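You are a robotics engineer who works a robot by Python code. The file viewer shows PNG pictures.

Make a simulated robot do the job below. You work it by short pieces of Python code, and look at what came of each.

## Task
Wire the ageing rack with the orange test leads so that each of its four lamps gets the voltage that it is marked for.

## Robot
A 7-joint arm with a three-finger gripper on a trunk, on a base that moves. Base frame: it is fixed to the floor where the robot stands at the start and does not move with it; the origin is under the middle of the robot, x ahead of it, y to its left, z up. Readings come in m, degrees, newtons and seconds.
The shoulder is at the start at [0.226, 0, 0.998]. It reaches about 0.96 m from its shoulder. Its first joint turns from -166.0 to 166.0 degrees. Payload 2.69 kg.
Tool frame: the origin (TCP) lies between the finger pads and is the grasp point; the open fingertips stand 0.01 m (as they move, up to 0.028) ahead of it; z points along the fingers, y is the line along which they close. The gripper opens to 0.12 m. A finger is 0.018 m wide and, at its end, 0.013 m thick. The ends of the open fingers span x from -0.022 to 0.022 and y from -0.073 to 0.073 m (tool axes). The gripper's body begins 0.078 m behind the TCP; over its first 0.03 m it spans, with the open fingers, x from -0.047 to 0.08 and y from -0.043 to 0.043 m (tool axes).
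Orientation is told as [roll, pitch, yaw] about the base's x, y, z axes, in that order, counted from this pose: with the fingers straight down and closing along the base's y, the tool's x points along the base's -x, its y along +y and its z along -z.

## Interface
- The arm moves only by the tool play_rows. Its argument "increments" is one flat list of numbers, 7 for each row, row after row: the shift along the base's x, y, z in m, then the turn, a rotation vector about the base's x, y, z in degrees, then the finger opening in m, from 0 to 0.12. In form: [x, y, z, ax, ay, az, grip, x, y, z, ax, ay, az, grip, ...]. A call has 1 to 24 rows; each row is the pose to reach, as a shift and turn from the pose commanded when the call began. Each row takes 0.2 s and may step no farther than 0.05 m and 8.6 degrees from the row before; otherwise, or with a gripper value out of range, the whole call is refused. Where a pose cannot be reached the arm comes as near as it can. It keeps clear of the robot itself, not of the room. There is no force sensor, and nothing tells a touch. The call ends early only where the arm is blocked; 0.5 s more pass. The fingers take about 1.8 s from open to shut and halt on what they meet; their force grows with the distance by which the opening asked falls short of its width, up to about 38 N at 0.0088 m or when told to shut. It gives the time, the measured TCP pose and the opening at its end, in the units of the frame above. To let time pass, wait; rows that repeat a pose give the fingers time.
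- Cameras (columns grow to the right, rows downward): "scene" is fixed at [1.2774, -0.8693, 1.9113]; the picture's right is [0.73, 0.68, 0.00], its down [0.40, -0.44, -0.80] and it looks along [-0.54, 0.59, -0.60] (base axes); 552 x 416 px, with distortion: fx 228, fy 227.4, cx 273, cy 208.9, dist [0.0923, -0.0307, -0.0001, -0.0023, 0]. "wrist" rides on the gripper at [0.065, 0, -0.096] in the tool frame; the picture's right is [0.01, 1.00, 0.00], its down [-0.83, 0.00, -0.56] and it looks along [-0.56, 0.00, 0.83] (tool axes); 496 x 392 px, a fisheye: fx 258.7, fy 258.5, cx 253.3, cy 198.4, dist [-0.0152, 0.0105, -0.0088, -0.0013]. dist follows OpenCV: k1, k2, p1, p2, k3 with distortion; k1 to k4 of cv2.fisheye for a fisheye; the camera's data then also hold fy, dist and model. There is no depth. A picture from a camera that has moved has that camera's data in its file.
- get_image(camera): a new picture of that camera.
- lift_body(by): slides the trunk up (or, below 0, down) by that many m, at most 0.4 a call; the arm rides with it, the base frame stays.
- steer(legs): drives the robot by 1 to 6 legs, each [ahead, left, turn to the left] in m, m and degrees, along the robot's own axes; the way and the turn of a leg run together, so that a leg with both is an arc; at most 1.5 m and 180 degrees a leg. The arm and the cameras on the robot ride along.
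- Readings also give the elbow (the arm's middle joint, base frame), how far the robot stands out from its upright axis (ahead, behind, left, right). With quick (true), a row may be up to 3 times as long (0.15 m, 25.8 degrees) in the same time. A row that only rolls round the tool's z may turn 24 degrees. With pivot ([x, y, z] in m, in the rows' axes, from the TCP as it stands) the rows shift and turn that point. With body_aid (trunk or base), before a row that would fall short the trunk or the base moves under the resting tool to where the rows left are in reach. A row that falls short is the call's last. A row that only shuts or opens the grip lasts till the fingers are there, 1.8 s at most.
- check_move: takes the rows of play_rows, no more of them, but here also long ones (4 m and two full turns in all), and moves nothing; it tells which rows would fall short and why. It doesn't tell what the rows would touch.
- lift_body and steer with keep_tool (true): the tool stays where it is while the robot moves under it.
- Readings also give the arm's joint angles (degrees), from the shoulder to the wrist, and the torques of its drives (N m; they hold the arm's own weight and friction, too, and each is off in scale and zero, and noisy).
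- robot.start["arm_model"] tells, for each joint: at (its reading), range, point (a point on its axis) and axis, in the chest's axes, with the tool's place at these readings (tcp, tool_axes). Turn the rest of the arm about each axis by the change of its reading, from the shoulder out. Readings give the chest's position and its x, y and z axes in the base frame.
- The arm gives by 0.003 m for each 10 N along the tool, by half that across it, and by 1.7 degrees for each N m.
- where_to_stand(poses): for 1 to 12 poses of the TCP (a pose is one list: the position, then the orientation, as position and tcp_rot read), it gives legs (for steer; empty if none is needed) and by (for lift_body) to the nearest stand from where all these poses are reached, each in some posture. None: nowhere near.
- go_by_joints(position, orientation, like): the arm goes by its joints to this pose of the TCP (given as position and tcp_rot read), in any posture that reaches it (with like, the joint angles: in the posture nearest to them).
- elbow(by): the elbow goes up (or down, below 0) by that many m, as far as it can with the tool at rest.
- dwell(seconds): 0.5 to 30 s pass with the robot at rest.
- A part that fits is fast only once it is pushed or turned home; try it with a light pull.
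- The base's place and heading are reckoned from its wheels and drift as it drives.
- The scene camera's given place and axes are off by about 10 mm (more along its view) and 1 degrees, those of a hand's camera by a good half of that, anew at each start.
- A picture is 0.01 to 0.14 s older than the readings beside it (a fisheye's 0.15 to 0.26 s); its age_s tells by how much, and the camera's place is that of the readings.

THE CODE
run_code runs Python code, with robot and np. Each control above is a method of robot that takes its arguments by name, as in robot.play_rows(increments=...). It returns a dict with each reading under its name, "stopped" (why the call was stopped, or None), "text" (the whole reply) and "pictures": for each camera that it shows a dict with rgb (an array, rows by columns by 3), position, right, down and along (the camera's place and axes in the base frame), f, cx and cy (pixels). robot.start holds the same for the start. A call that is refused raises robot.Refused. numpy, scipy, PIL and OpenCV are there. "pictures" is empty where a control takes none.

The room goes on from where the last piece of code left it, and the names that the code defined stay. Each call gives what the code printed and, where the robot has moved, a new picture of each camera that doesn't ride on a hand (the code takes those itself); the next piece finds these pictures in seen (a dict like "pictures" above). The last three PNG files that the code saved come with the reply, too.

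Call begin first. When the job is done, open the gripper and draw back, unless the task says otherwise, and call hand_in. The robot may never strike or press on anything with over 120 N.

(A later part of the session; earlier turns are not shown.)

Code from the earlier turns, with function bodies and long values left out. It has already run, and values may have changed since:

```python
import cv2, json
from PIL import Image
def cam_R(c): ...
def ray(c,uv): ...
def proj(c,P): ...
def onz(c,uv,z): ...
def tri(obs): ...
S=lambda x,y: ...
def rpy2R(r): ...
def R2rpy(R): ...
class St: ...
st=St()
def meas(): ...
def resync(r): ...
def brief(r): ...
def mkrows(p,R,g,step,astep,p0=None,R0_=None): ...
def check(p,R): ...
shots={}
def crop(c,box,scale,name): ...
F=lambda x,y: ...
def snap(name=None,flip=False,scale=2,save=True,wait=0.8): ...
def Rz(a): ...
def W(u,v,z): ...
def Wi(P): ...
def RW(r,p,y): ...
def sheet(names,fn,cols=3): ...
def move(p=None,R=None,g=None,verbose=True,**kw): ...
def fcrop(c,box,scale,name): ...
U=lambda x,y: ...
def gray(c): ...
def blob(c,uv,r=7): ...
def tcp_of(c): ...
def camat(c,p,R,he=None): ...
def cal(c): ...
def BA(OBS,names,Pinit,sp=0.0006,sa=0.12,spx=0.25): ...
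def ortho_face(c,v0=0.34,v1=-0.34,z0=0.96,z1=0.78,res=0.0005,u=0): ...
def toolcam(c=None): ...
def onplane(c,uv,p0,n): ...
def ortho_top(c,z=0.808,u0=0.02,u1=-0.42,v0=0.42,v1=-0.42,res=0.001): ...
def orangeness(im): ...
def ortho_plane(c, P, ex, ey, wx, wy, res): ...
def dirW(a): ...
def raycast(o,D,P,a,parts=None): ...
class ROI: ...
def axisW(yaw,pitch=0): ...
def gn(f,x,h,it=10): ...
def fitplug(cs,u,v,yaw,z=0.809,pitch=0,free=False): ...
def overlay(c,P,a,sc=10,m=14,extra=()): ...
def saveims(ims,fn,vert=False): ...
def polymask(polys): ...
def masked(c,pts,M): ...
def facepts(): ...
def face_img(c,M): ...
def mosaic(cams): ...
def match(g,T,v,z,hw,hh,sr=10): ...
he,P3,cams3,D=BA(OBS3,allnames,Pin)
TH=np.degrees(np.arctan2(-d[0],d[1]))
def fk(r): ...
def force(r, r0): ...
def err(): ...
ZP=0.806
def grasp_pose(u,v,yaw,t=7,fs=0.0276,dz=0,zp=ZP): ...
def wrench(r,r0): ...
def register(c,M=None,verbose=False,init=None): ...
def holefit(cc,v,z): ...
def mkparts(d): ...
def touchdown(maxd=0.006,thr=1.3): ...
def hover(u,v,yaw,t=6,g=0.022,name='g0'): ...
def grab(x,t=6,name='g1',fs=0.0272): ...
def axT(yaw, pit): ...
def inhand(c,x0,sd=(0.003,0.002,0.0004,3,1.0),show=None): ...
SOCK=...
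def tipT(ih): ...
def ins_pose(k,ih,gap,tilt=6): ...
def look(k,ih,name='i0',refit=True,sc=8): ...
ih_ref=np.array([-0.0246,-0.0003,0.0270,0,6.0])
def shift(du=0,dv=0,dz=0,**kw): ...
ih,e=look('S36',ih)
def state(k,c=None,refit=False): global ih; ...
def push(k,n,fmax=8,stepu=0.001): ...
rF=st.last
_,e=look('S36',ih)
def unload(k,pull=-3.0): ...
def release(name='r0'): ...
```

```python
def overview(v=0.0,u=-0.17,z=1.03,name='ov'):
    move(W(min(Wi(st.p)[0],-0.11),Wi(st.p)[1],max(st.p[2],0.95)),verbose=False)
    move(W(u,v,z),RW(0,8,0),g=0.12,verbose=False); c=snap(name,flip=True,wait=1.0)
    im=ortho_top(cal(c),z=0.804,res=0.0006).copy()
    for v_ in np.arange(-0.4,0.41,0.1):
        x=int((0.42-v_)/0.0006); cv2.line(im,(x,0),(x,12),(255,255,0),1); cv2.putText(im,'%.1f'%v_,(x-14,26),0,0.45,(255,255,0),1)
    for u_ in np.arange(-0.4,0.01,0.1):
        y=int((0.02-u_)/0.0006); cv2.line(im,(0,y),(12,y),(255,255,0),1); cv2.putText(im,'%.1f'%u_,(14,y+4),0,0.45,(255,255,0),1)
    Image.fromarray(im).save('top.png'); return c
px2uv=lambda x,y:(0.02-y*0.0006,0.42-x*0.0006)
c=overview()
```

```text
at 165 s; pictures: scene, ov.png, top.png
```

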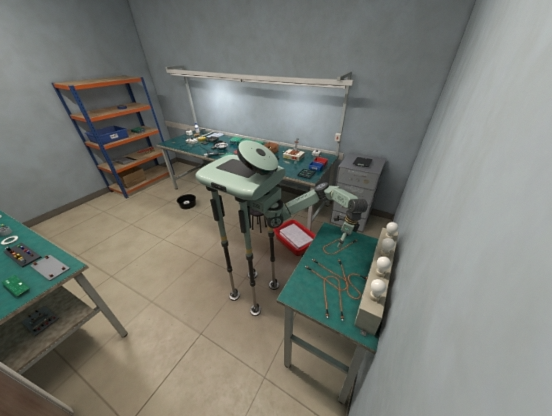

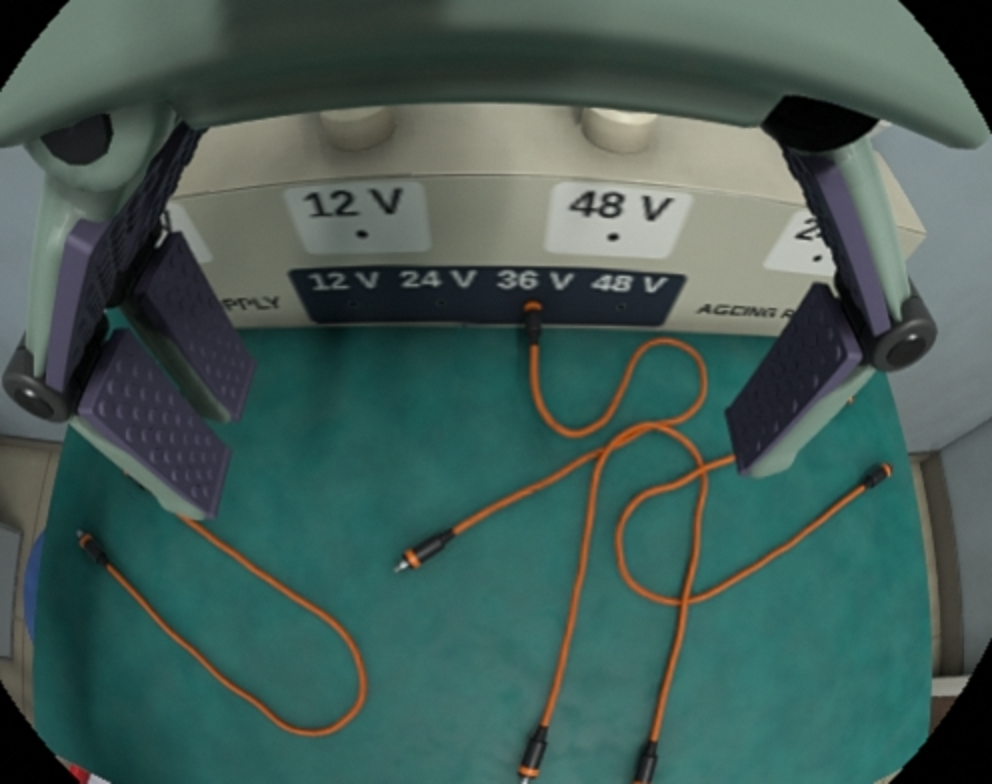

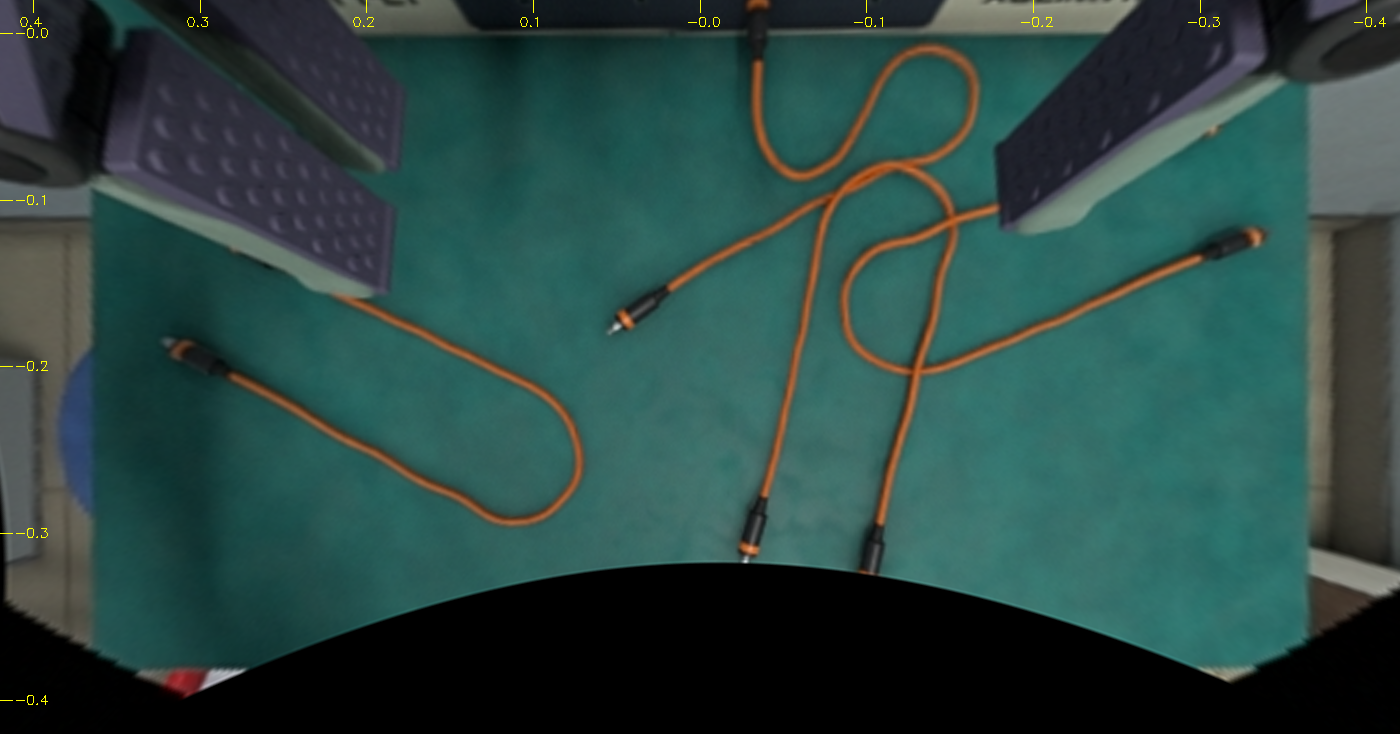

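```python
fcrop(shots['b0'],(150,45,340,140),8,'z1'); fcrop(shots['c9'],(150,45,340,140),8,'z2')
for uv in [(387,150),(581,150)]:
    c=cams3['b0']; d=ray(c,F(*uv))@Rz(TH); p=Wi(c['position']); v=0.075 if uv[0]<480 else -0.075
    print(p,d,p+d*(v-p[1])/d[1])
for uv,v in [((225,165),0.225),((746,166),-0.225)]:
    c=cams3['b0']; d=ray(c,F(*uv))@Rz(TH); p=Wi(c['position']); print(p+d*(v-p[1])/d[1])
print(check(*ins_pose('L36',ih_ref,-0.015)))
```

```text
[-0.3588  0.0162  1.0995] [ 0.976   0.1426 -0.1643] [0.0433 0.075  1.0318]
[-0.3588  0.0162  1.0995] [ 0.9623 -0.2181 -0.1626] [ 0.0438 -0.075   1.0315]
[0.07   0.225  1.0298]
[ 0.047  -0.225   1.0325]
every row is in reach
at 165 s; pictures: scene, z1.png, z2.png
```

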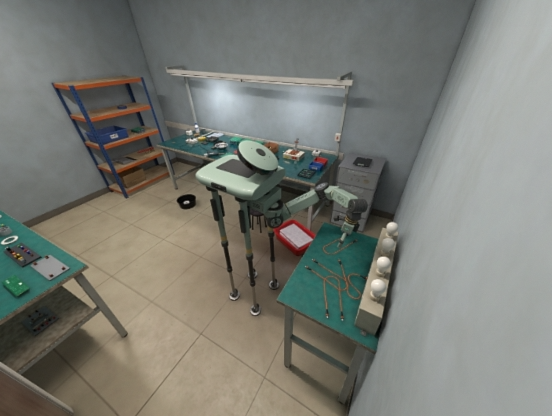

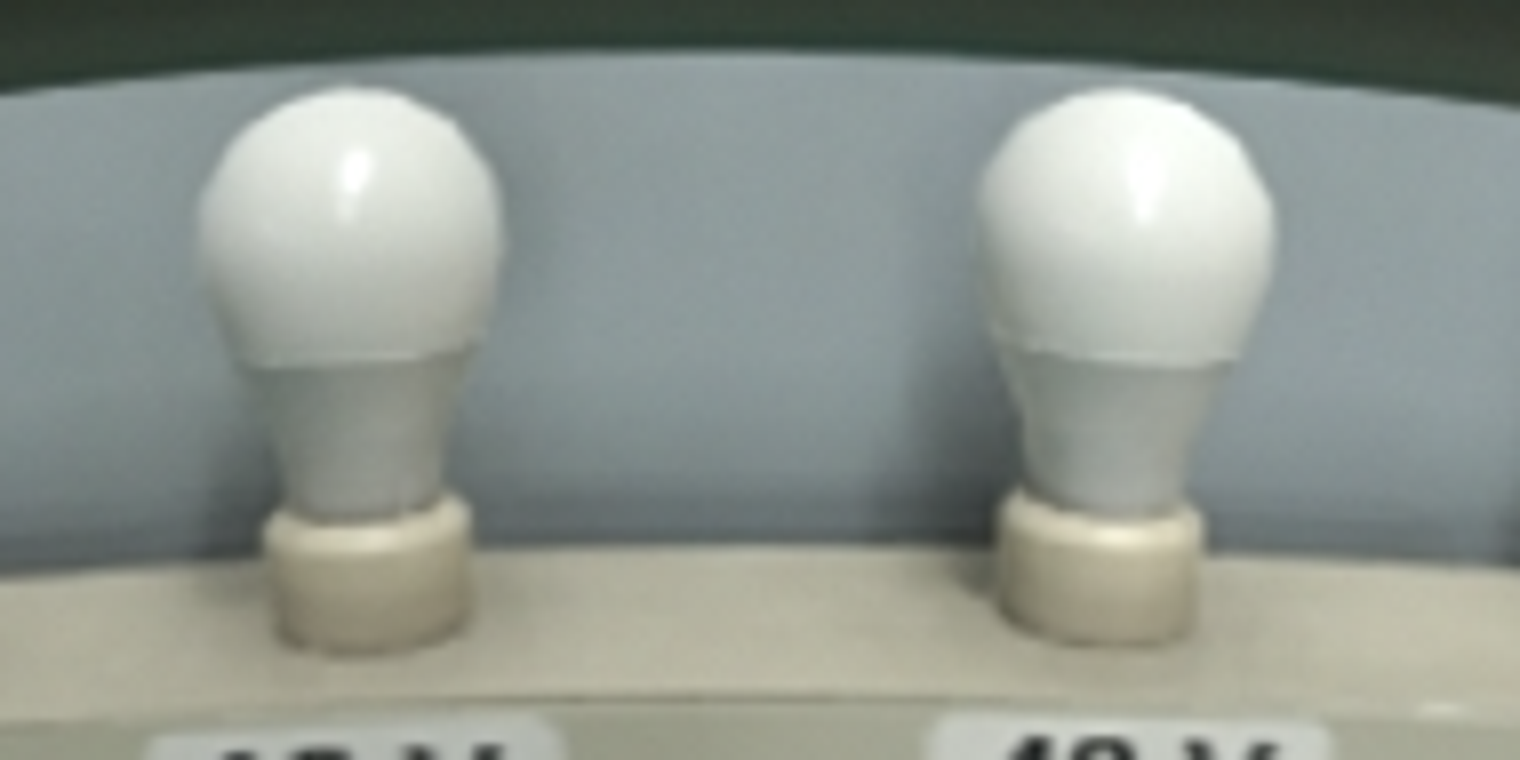

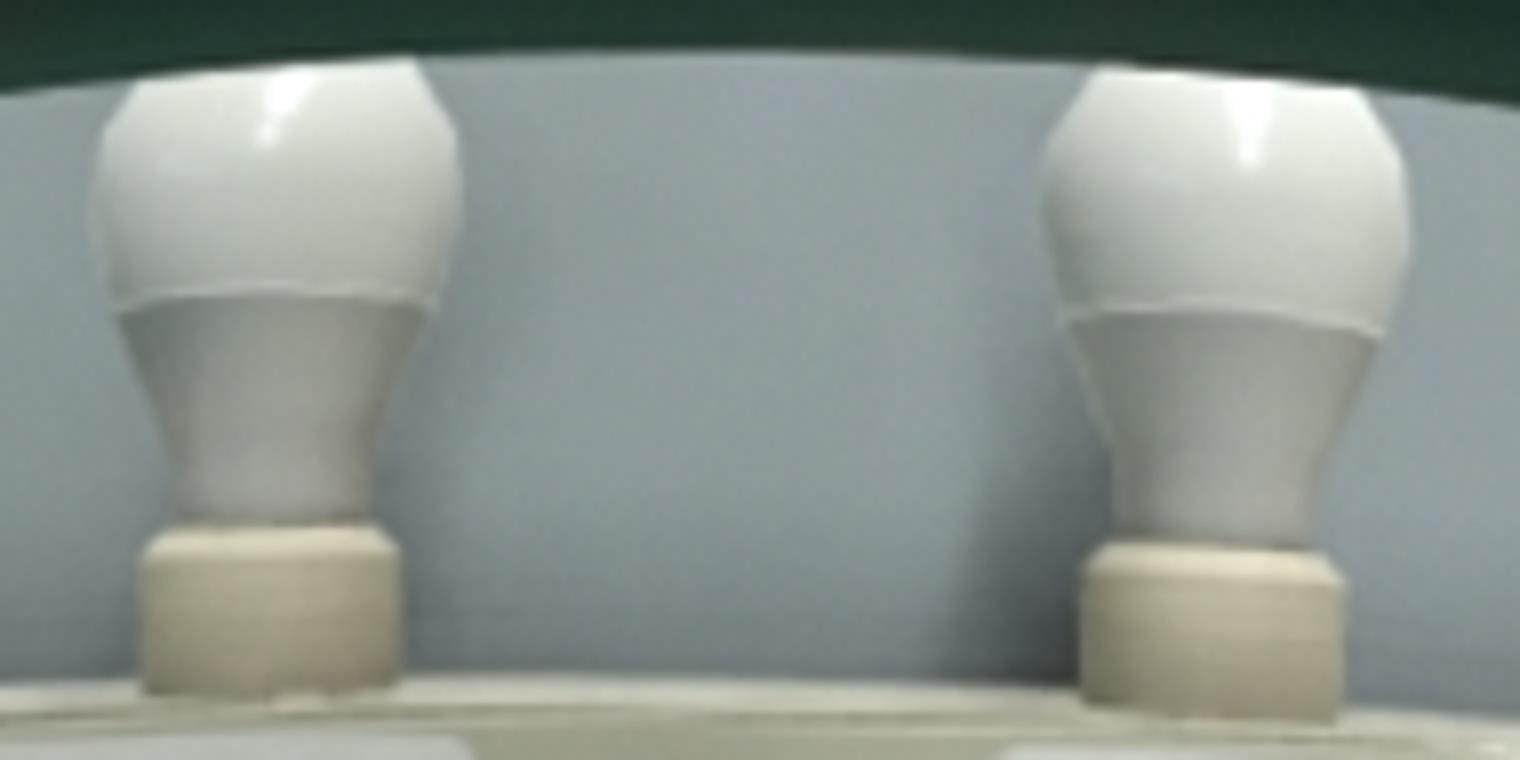

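```python
def pick(u,v,yaw,t=7,via=None):
    global ih,ih_ref
    x=hover(u,v,yaw,t); c=grab(x,t)
    Pw=W(x[0],x[1],ZP); ih_ref=np.r_[st.R.T@(Pw-st.p),0,t]; ih_ref[1]=-0.0004; ih_ref[2]+=0.0002; print('ref',ih_ref)
    ih=inhand(c,ih_ref)
    move(st.p+[0,0,0.03],step=0.01,verbose=False); c=snap('g2',flip=True); print(st.last['opening'])
    ih=inhand(c,ih_ref,show='z1')
move(W(-0.17,0.03,0.93),RW(0,-7,70),g=0.022,verbose=False)
pick(-0.1743,0.0487,126.1)
```

```text
plug [ -0.1745   0.0503 125.9021   0.806    0.    ] 15.207055
touch after 0.0028 [ 0.2 -0.5 -3. ] z 0.8304798716492289
opening 0.0117
ref [-0.024  -0.0004  0.0278  0.      7.    ]
inhand [-24.28  -0.45  27.57] [-0.3   4.64] tip [-33.45  -0.5   28.32] e 0.31
0.0117
inhand [-24.66  -0.23  28.13] [0.19 4.59] tip [-33.83  -0.2   28.87] e 0.35
at 181 s; pictures: scene, g1.png, g2.png, z1.png
```

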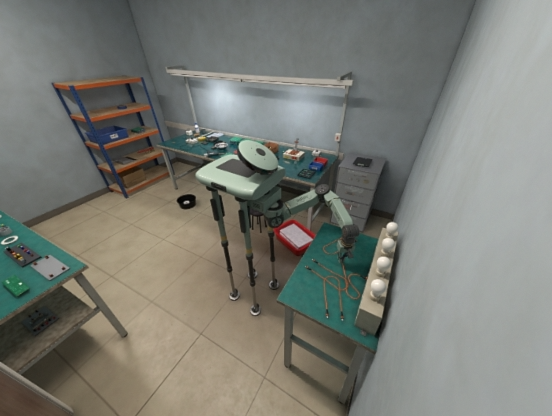

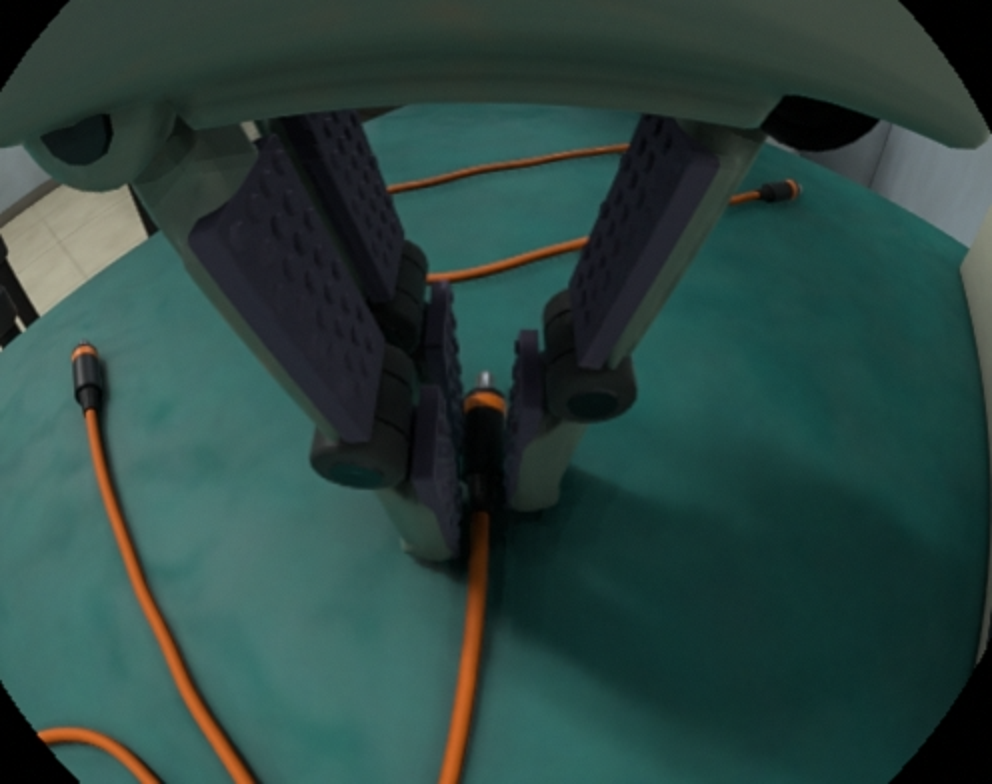

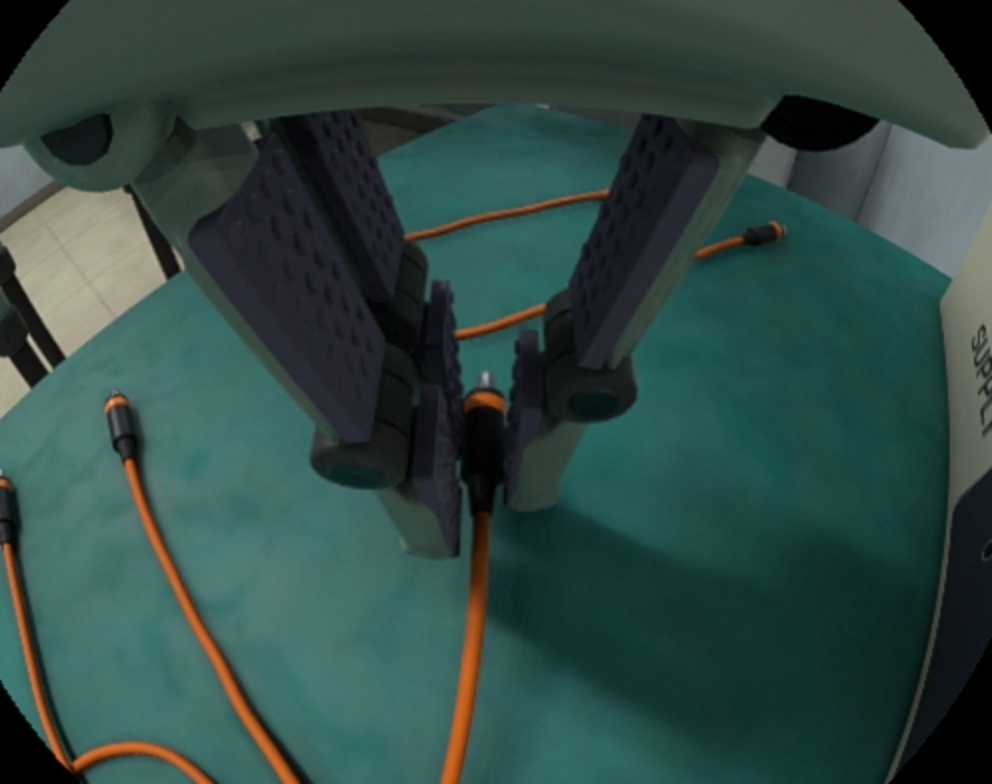

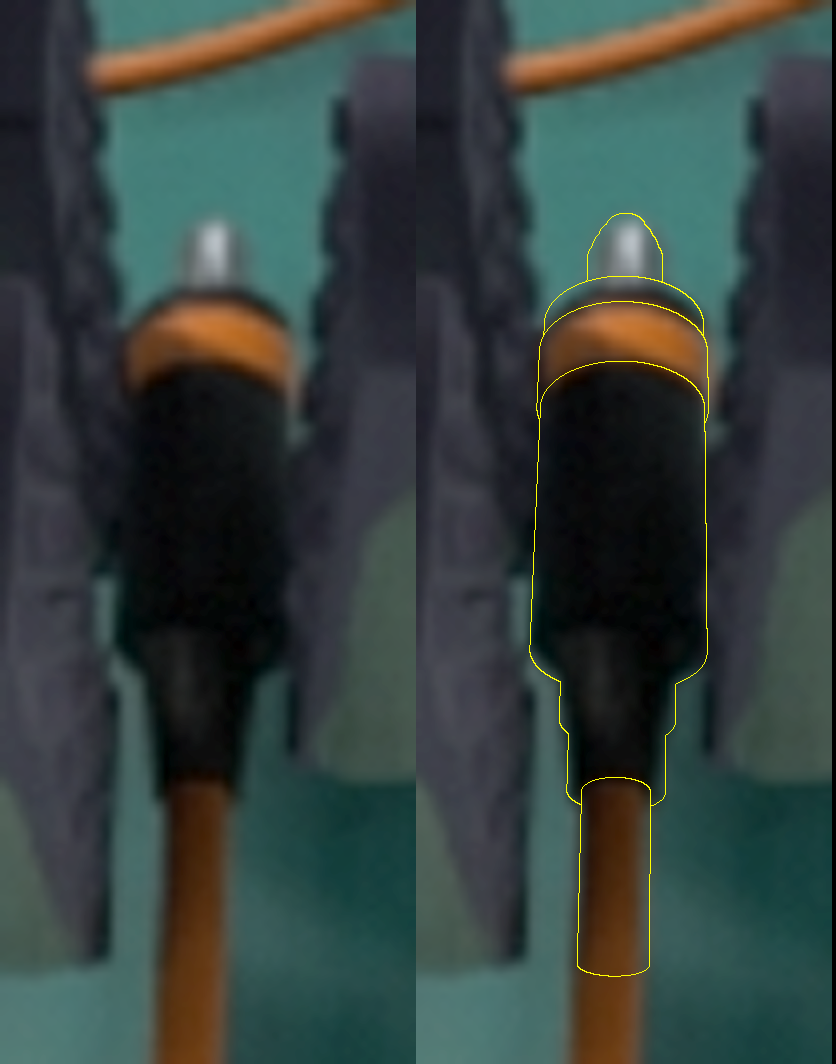

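```python
def scene_crop(fn='s.png'):
    s=robot.get_image(camera='scene')['pictures']['scene']; Image.fromarray(s['rgb']).crop((280,205,410,345)).resize((910,980),Image.BICUBIC).save(fn)
move(W(-0.14,0.13,0.865),RW(0,-7,90),step=0.012,astep=4,verbose=False)
move(W(-0.12,0.20,0.91),RW(0,-7,35),step=0.012,astep=4,verbose=False)
p,R=ins_pose('L36',ih,0.04,7); move(p,R,step=0.012,astep=4,verbose=False)
move(*ins_pose('L36',ih,0.015,7),step=0.01)
ih,e=look('L36',ih); scene_crop()
```

```text
t 190.3 pos [1.0019, 0.3084, 0.9284] rot [-0.1, -7.0, 11.9] open 0.0117 stop None q [-62.1, 102.7, 79.3, 76.7, 82.0, 96.6, 160.6]
reg n 34 rms 0.1 tcp [-52.32 225.13 928.65] -cmd [-0.22 -0.19 -1.32] [-0.18  0.01 -0.13] -read [ 0.12 -0.39 -0.01]
inhand [-23.86  -0.58  27.56] [-0.04  6.04] tip [-33.01  -0.59  28.53] e 0.23
tip-socket mm [-16.08  -0.74  -1.08] yaw -0.4 pitch 1.0
at 191 s; pictures: scene, i0.png, z1.png, s.png
```

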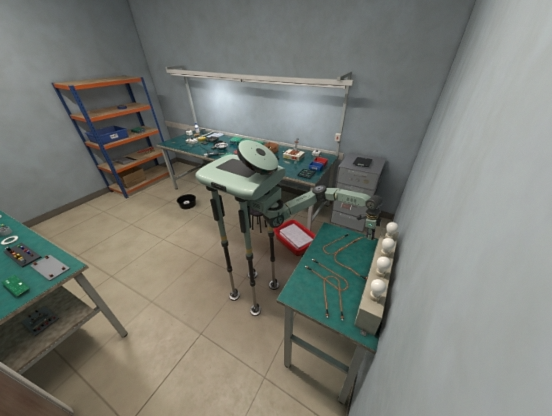

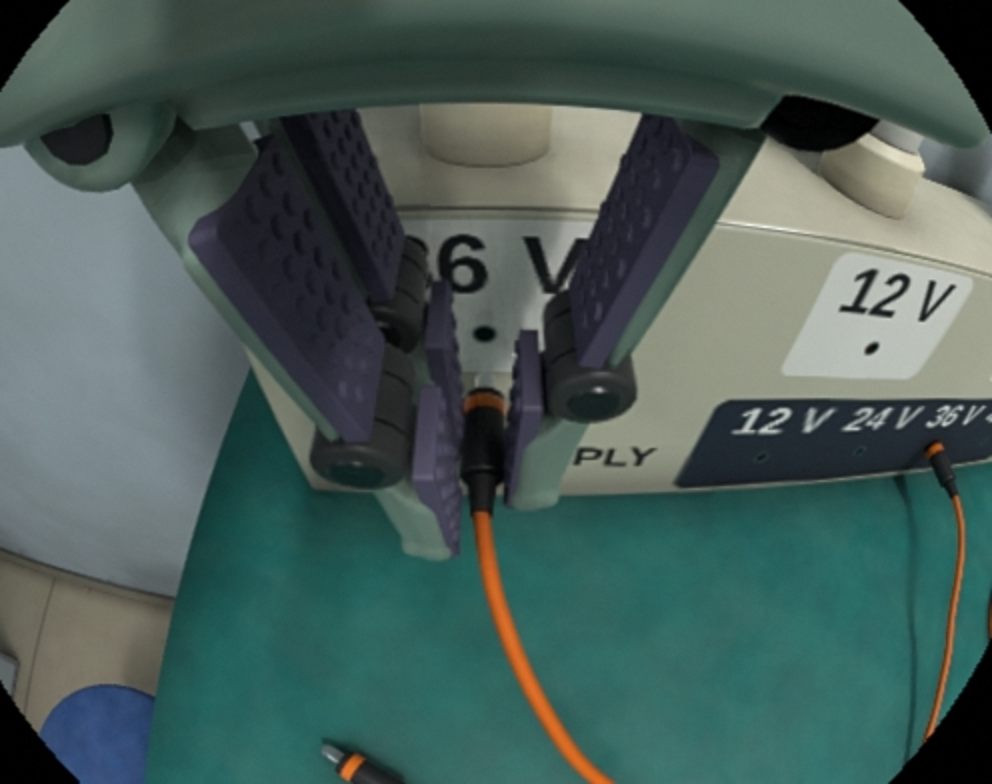

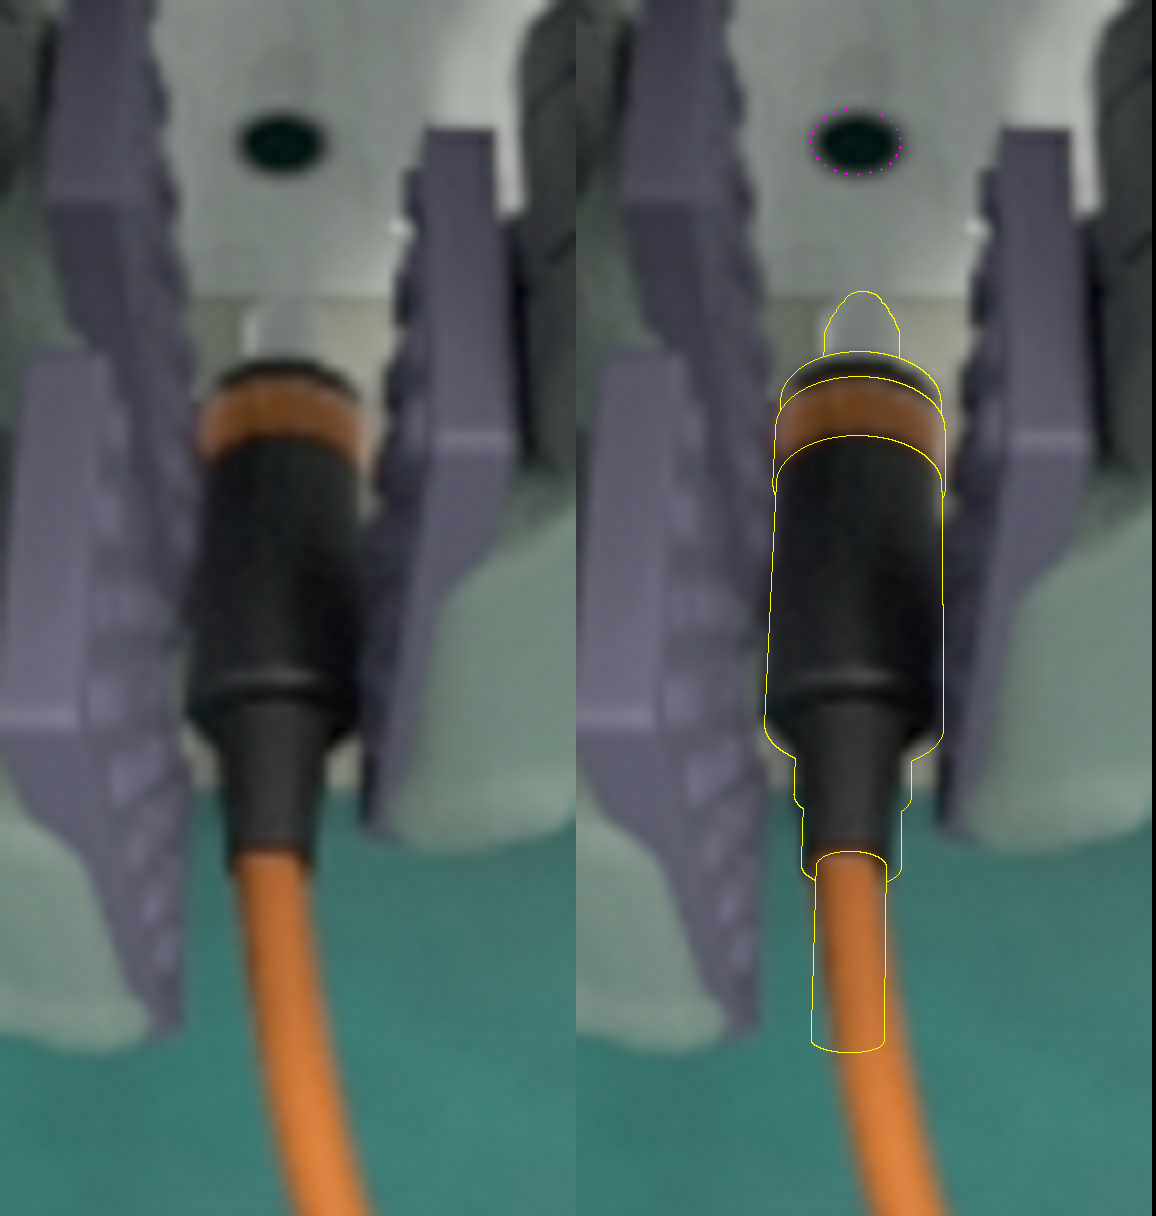

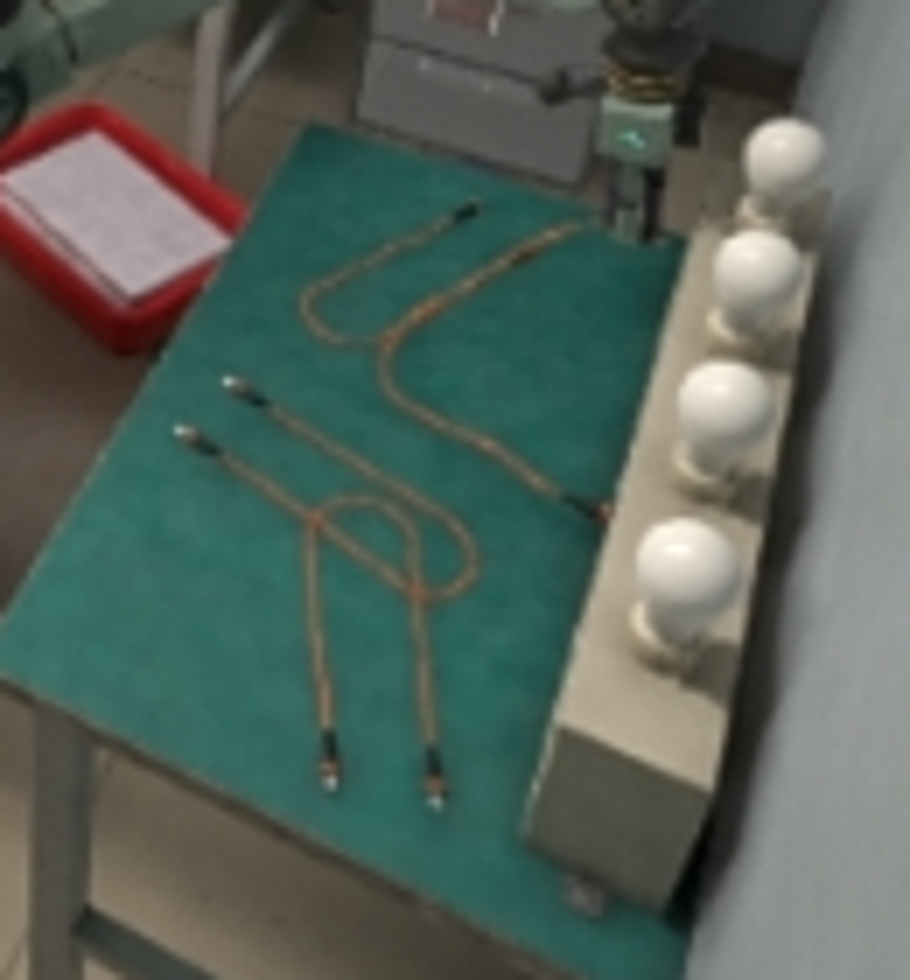

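```python
def align(k,e):
    global ih
    shift(-e[0]-0.003,-e[1],-e[2])
    for i in range(3):
        ih,e=look(k,ih)
        if np.hypot(e[1],e[2])<0.0003: break
        shift(-e[0]-0.0025,-e[1],-e[2])
    return e
def drive(k,n=22):
    global rF
    st.last=robot.dwell(seconds=0.5); rF=st.last; last=-9
    for i in range(n):
        shift(0.001); e,c=state(k); f=force(st.last,rF)
        print(i,'tip',np.round(e,2),'F',np.round(f,1),st.last['opening'])
        if e[0]<1.5 and f[0]>6: print('blocked at the mouth'); return False
        if np.linalg.norm(f)>18.5: break
        last=e[0]
    return e[0]>8.6
e=align('L36',e); ok=drive('L36'); print(ok)
_,e=look('L36',ih)
```

```text
reg n 29 rms 0.13 tcp [-39.64 225.1  930.82] -cmd [-0.62 -0.96 -0.23] [-0.24  0.   -0.12] -read [-0.48 -0.56 -0.45]
inhand [-24.21  -0.45  28.12] [0.41 5.67] tip [-33.37  -0.38  29.03] e 0.23
tip-socket mm [-2.99 -0.58  0.64] yaw 0.1 pitch 1.3
reg n 29 rms 0.13 tcp [-38.89 225.65 929.78] -cmd [-0.37 -1.   -0.64] [-0.25 -0.01 -0.09] -read [ 0.15 -0.71  0.31]
inhand [-24.06  -0.54  27.94] [0.2  5.94] tip [-33.22  -0.51  28.9 ] e 0.22
tip-socket mm [-2.4  -0.15 -0.29] yaw -0.1 pitch 1.1
reg n 29 rms 0.13 tcp [-38.71 225.53 930.88] -cmd [-0.09 -1.28  0.18] [-0.18  0.05 -0.12] -read [-0.6  -0.56 -0.11]
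inhand [-24.05  -0.55  27.98] [0.17 6.16] tip [-33.2   -0.52  28.97] e 0.22
tip-socket mm [-2.26 -0.27  0.7 ] yaw -0.1 pitch 0.8
0 tip [-1.38  0.26 -0.37] F [-0.6 -0.   0.1] 0.0117
1 tip [-1.39  0.24 -0.34] F [-0.1  0.  -0.1] 0.0117
2 tip [-0.9  -0.65 -0.52] F [-0.5 -0.1  0.4] 0.0117
3 tip [ 1.11 -0.06 -0.76] F [-0.  -0.4  0.1] 0.0117
4 tip [ 1.63 -0.08 -0.73] F [1.7 0.9 0.2] 0.0117
5 tip [ 2.49 -0.13 -0.69] F [3.1 0.2 0.3] 0.0117
6 tip [ 3.16 -0.03 -0.84] F [4.3 0.6 0.4] 0.0117
7 tip [ 4.05 -0.16 -0.69] F [5.1 1.6 0.7] 0.0117
8 tip [ 4.75 -0.07 -0.62] F [8.  1.  0.5] 0.0117
9 tip [ 5.46 -0.14 -0.74] F [10.2  1.3  0.6] 0.0117
10 tip [ 5.91 -0.15 -0.8 ] F [11.6  1.3  0.6] 0.0117
11 tip [ 6.09 -0.15 -0.71] F [12.3  1.3  0.9] 0.0117
12 tip [ 8.21 -0.07 -0.79] F [8.8 1.8 1.2] 0.0117
13 tip [ 9.33 -0.04 -0.68] F [8.9 1.3 0.9] 0.0117
14 tip [10.04 -0.27 -0.88] F [11.3  1.6  0.8] 0.0117
15 tip [10.03 -0.2  -0.89] F [12.8  1.8  1. ] 0.0117
16 tip [ 9.84 -0.07 -0.88] F [15.6  2.8  1. ] 0.0117
17 tip [ 9.94 -0.07 -0.86] F [20.4  3.1  1.3] 0.0117
True
reg n 27 rms 0.12 tcp [-26.02 225.84 929.99] -cmd [-5.15 -1.24 -0.01] [-0.28  1.16 -0.22] -read [-0.98 -0.8   0.02]
inhand [-23.79  -0.64  27.77] [-0.12  6.66] tip [-32.92  -0.66  28.84] e 0.22
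tip-socket mm [ 9.66 -0.2  -0.78] yaw -0.5 pitch -0.8
at 214 s; pictures: scene, i0.png, z1.png
```

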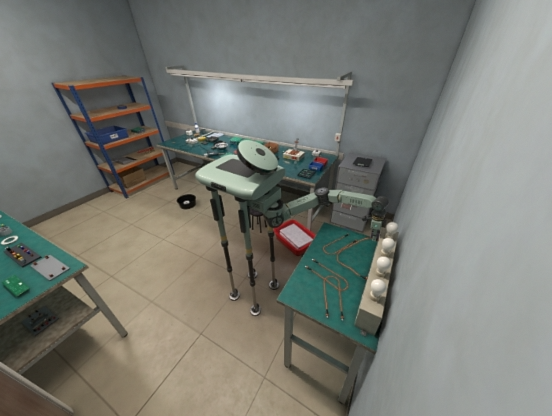

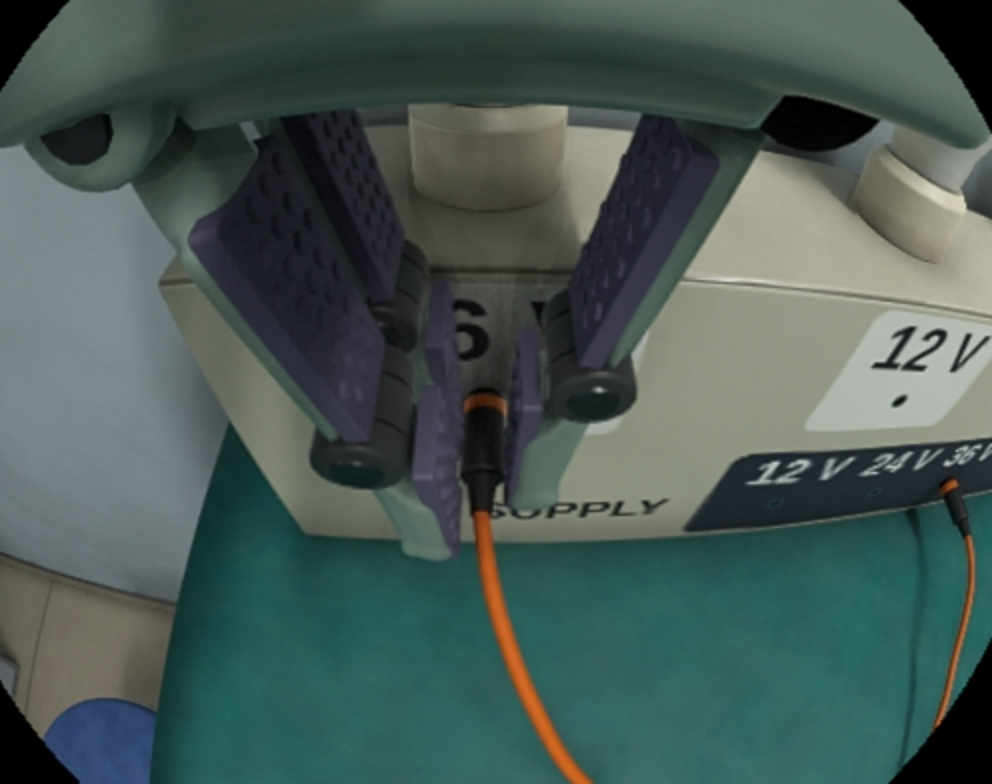

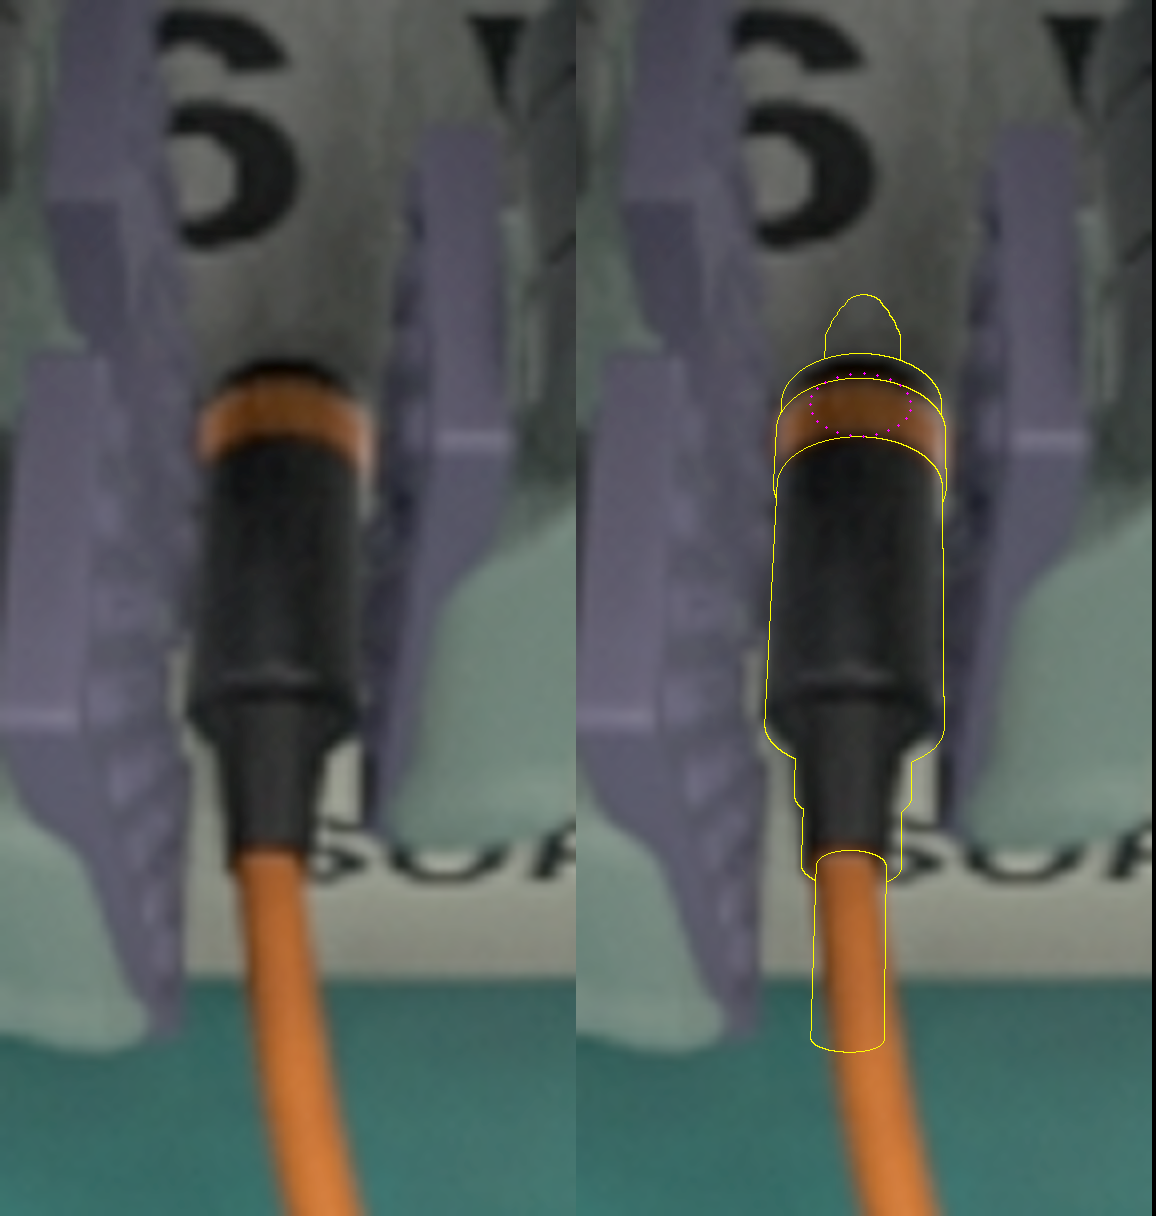

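```python
unload('L36'); c=release(); c=overview(v=-0.02,u=-0.21); scene_crop()
```

```text
back 0 tip [ 9.89 -0.03 -0.86] F [17.6  2.1  1.4]
back 1 tip [10.08 -0.19 -0.91] F [13.4  1.8  1.1]
back 2 tip [10.09 -0.25 -0.89] F [11.7  2.7  1. ]
back 3 tip [10.26 -0.31 -0.93] F [8.7 2.1 1.1]
back 4 tip [10.27 -0.31 -0.92] F [8.6 2.  1. ]
back 5 tip [10.11 -0.26 -0.83] F [3.8 1.6 0.7]
back 6 tip [ 9.96 -0.13 -0.75] F [0.2 0.6 0.7]
back 7 tip [ 9.96 -0.14 -0.82] F [0.2 0.3 3.1]
back 8 tip [10.03 -0.17 -0.78] F [-5.   0.4  1.5]
rest tip [ 9.92 -0.12 -0.78] F [-0.8  0.4  2.8]
at 231 s; pictures: scene, ov.png, top.png, s.png
```

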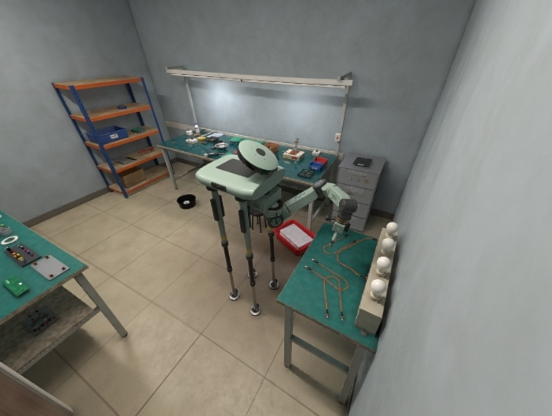

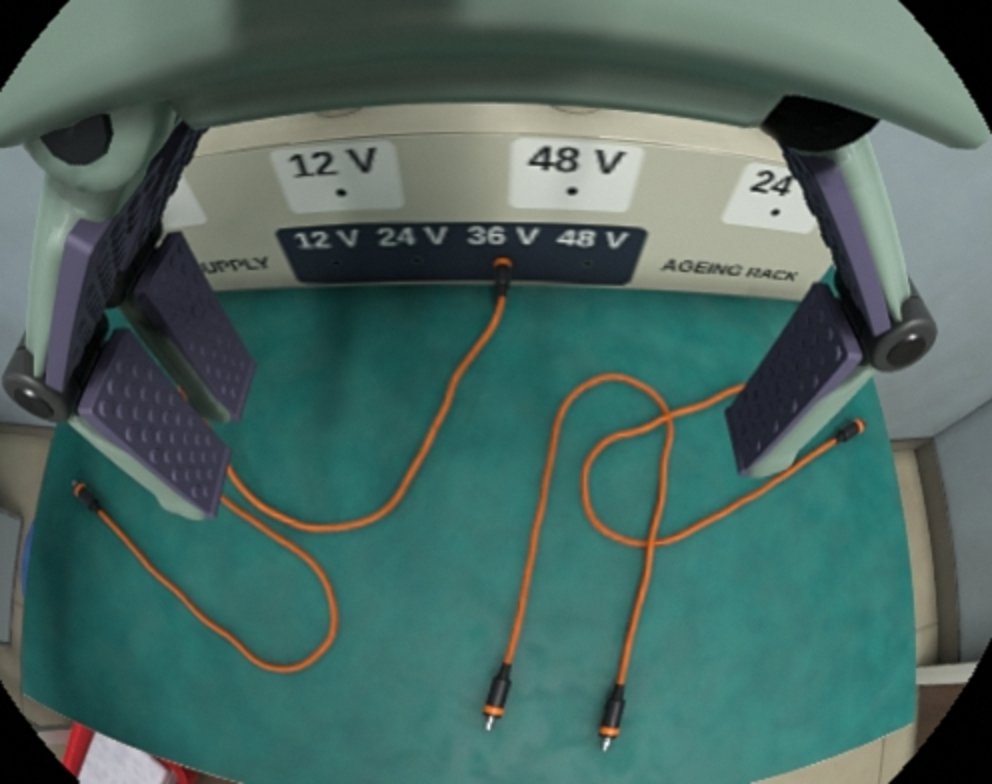

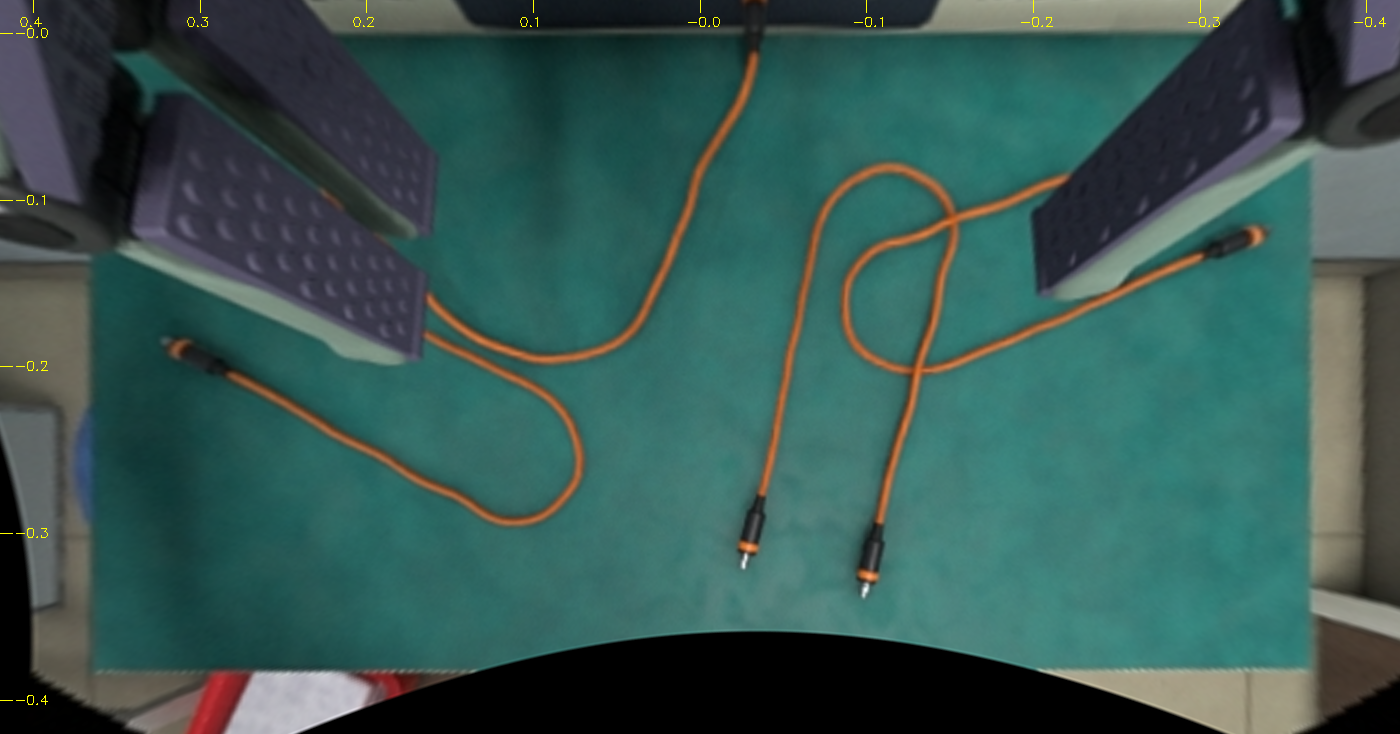

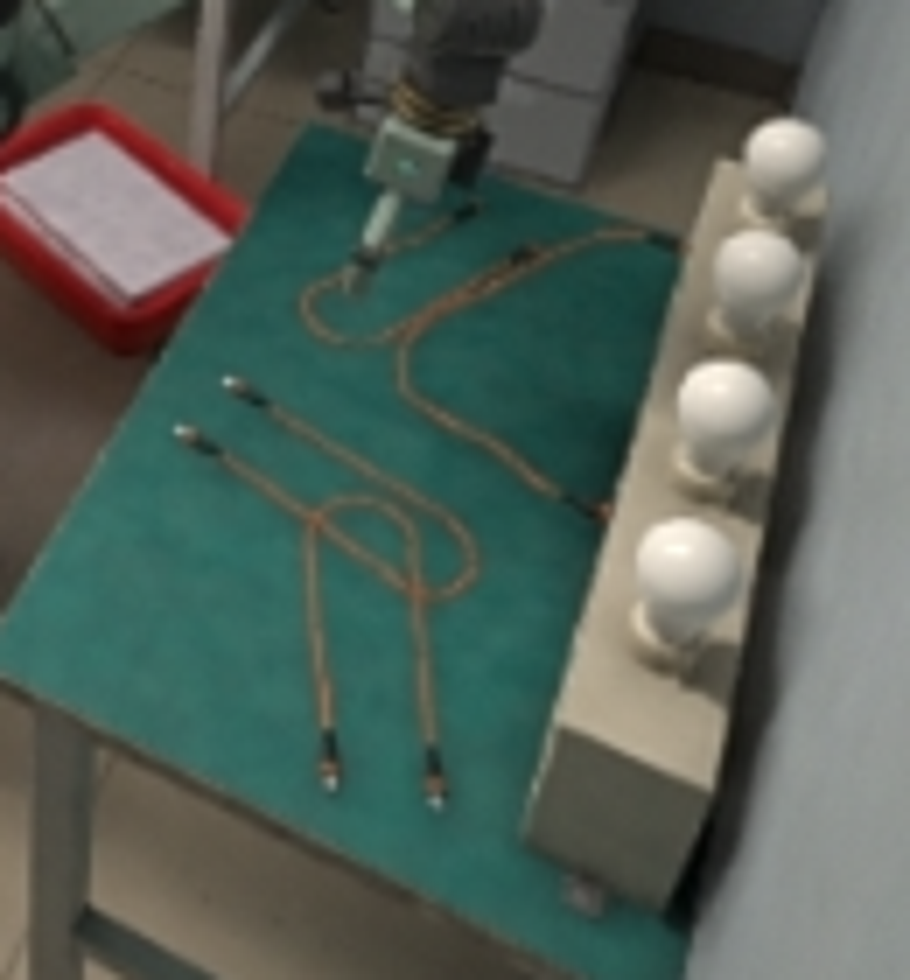

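```python
tc=toolcam()
for nm,uv,x in [('knuckle',(28,150),0.024),('palm corner L',(3,143),0.024),('palm corner R',(985,145),0.024),('knuckle R',(878,125),0.011)]:
    print(nm,onplane(tc,F(*uv),[x,0,0],[1,0,0]))
print(check(*grasp_pose(-0.057,-0.305,-68.3,6)))
move(W(-0.14,-0.24,0.95),RW(0,-6,-30),g=0.06)
move(W(-0.10,-0.28,0.90),RW(0,-6,-68),g=0.022); c=snap('g0',flip=True); print(st.last['text'])
x,e=fitplug([camat(c,st.p,st.R)],-0.056,-0.306,-68.3,z=ZP); print(x,e)
```

```text
knuckle [ 0.024   0.0357 -0.0832]
palm corner L [ 0.024   0.0385 -0.0849]
palm corner R [ 0.024  -0.0421 -0.0859]
knuckle R [ 0.011  -0.041  -0.0789]
would fall short: row 1 (row 1: joint 7 at its end (1 is at the shoulder); short by 0.055 m and 11.0 degrees; another posture of the arm reaches the last pose; with body_aid the robot looks for a place from which the rows are in reach)
t 233.3 pos [1.0146, -0.165, 0.948] rot [0.1, -5.7, -17.8] open 0.0601 stop None q [-20.7, 110.4, 82.2, 87.3, 73.7, 94.1, 137.9]
t 235.2 pos [1.0544, -0.1894, 0.9097] rot [0.1, -5.7, -49.7] open 0.0224 stop None q [-12.8, 97.3, 75.1, 77.5, 86.7, 100.4, 172.7]
DEVIATION [-8.6272  5.8045  9.7   ] 6.103181663910908 
 t: 235.2
position: [1.0544, -0.1894, 0.9097]
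tcp_rot: [0.1, -5.7, -49.7]
opening: 0.0224
joint angles: [-12.8, 97.3, 75.1, 77.5, 86.7, 100.4, 172.7]
joint torques: [-0.45, 23.4, -6.32, -0.15, 0.14, -0.33, -0.01]
elbow: [0.8222, 0.0976, 1.0433]
out of reach, approached as far as the arm can: row 7 (row 7: joint 7 at its end (1 is at the shoulder); short by 0.013 m and 6.0 degrees)
joints allow a turn about the tool's z of: [0.0, -350.0]
trunk travel left (down, up): [-0.565, 0.048]
robot x, y, heading: [0.2556, -0.0416, 9.3]
stands out: [0.809, 0.306, 0.306, 0.317]
chest position: [0.3797, -0.019, 0.9866]
chest axes: [[0.9872, 0.1596, -0.0001], [-0.1596, 0.9872, 0.0001], [0.0001, 0.0, 1.0]]
t: 236.0
position: [1.0544, -0.1893, 0.9098]
tcp_rot: [0.2, -5.7, -49.7]
opening: 0.0224
joint angles: [-12.8, 97.3, 75.1, 77.5, 86.7, 100.4, 172.7]
joint torques: [-0.25, 22.81, -6.53, -0.39, 0.07, -0.22, 0.0]
elbow: [0.8222, 0.0976, 1.0433]
trunk travel left (down, up): [-0.565, 0.048]
robot x, y, heading: [0.2557, -0.0416, 9.3]
stands out: [0.809, 0.306, 0.306, 0.317]
chest position: [0.3797, -0.019, 0.9866]
chest axes: [[0.9872, 0.1596, 0.0], [-0.1596, 0.9872, 0.0], [0.0, 0.0, 1.0]]
[ -0.0555  -0.3068 -71.0581   0.806    0.    ] 15.5034685
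at 236 s; pictures: scene, g0.png
```

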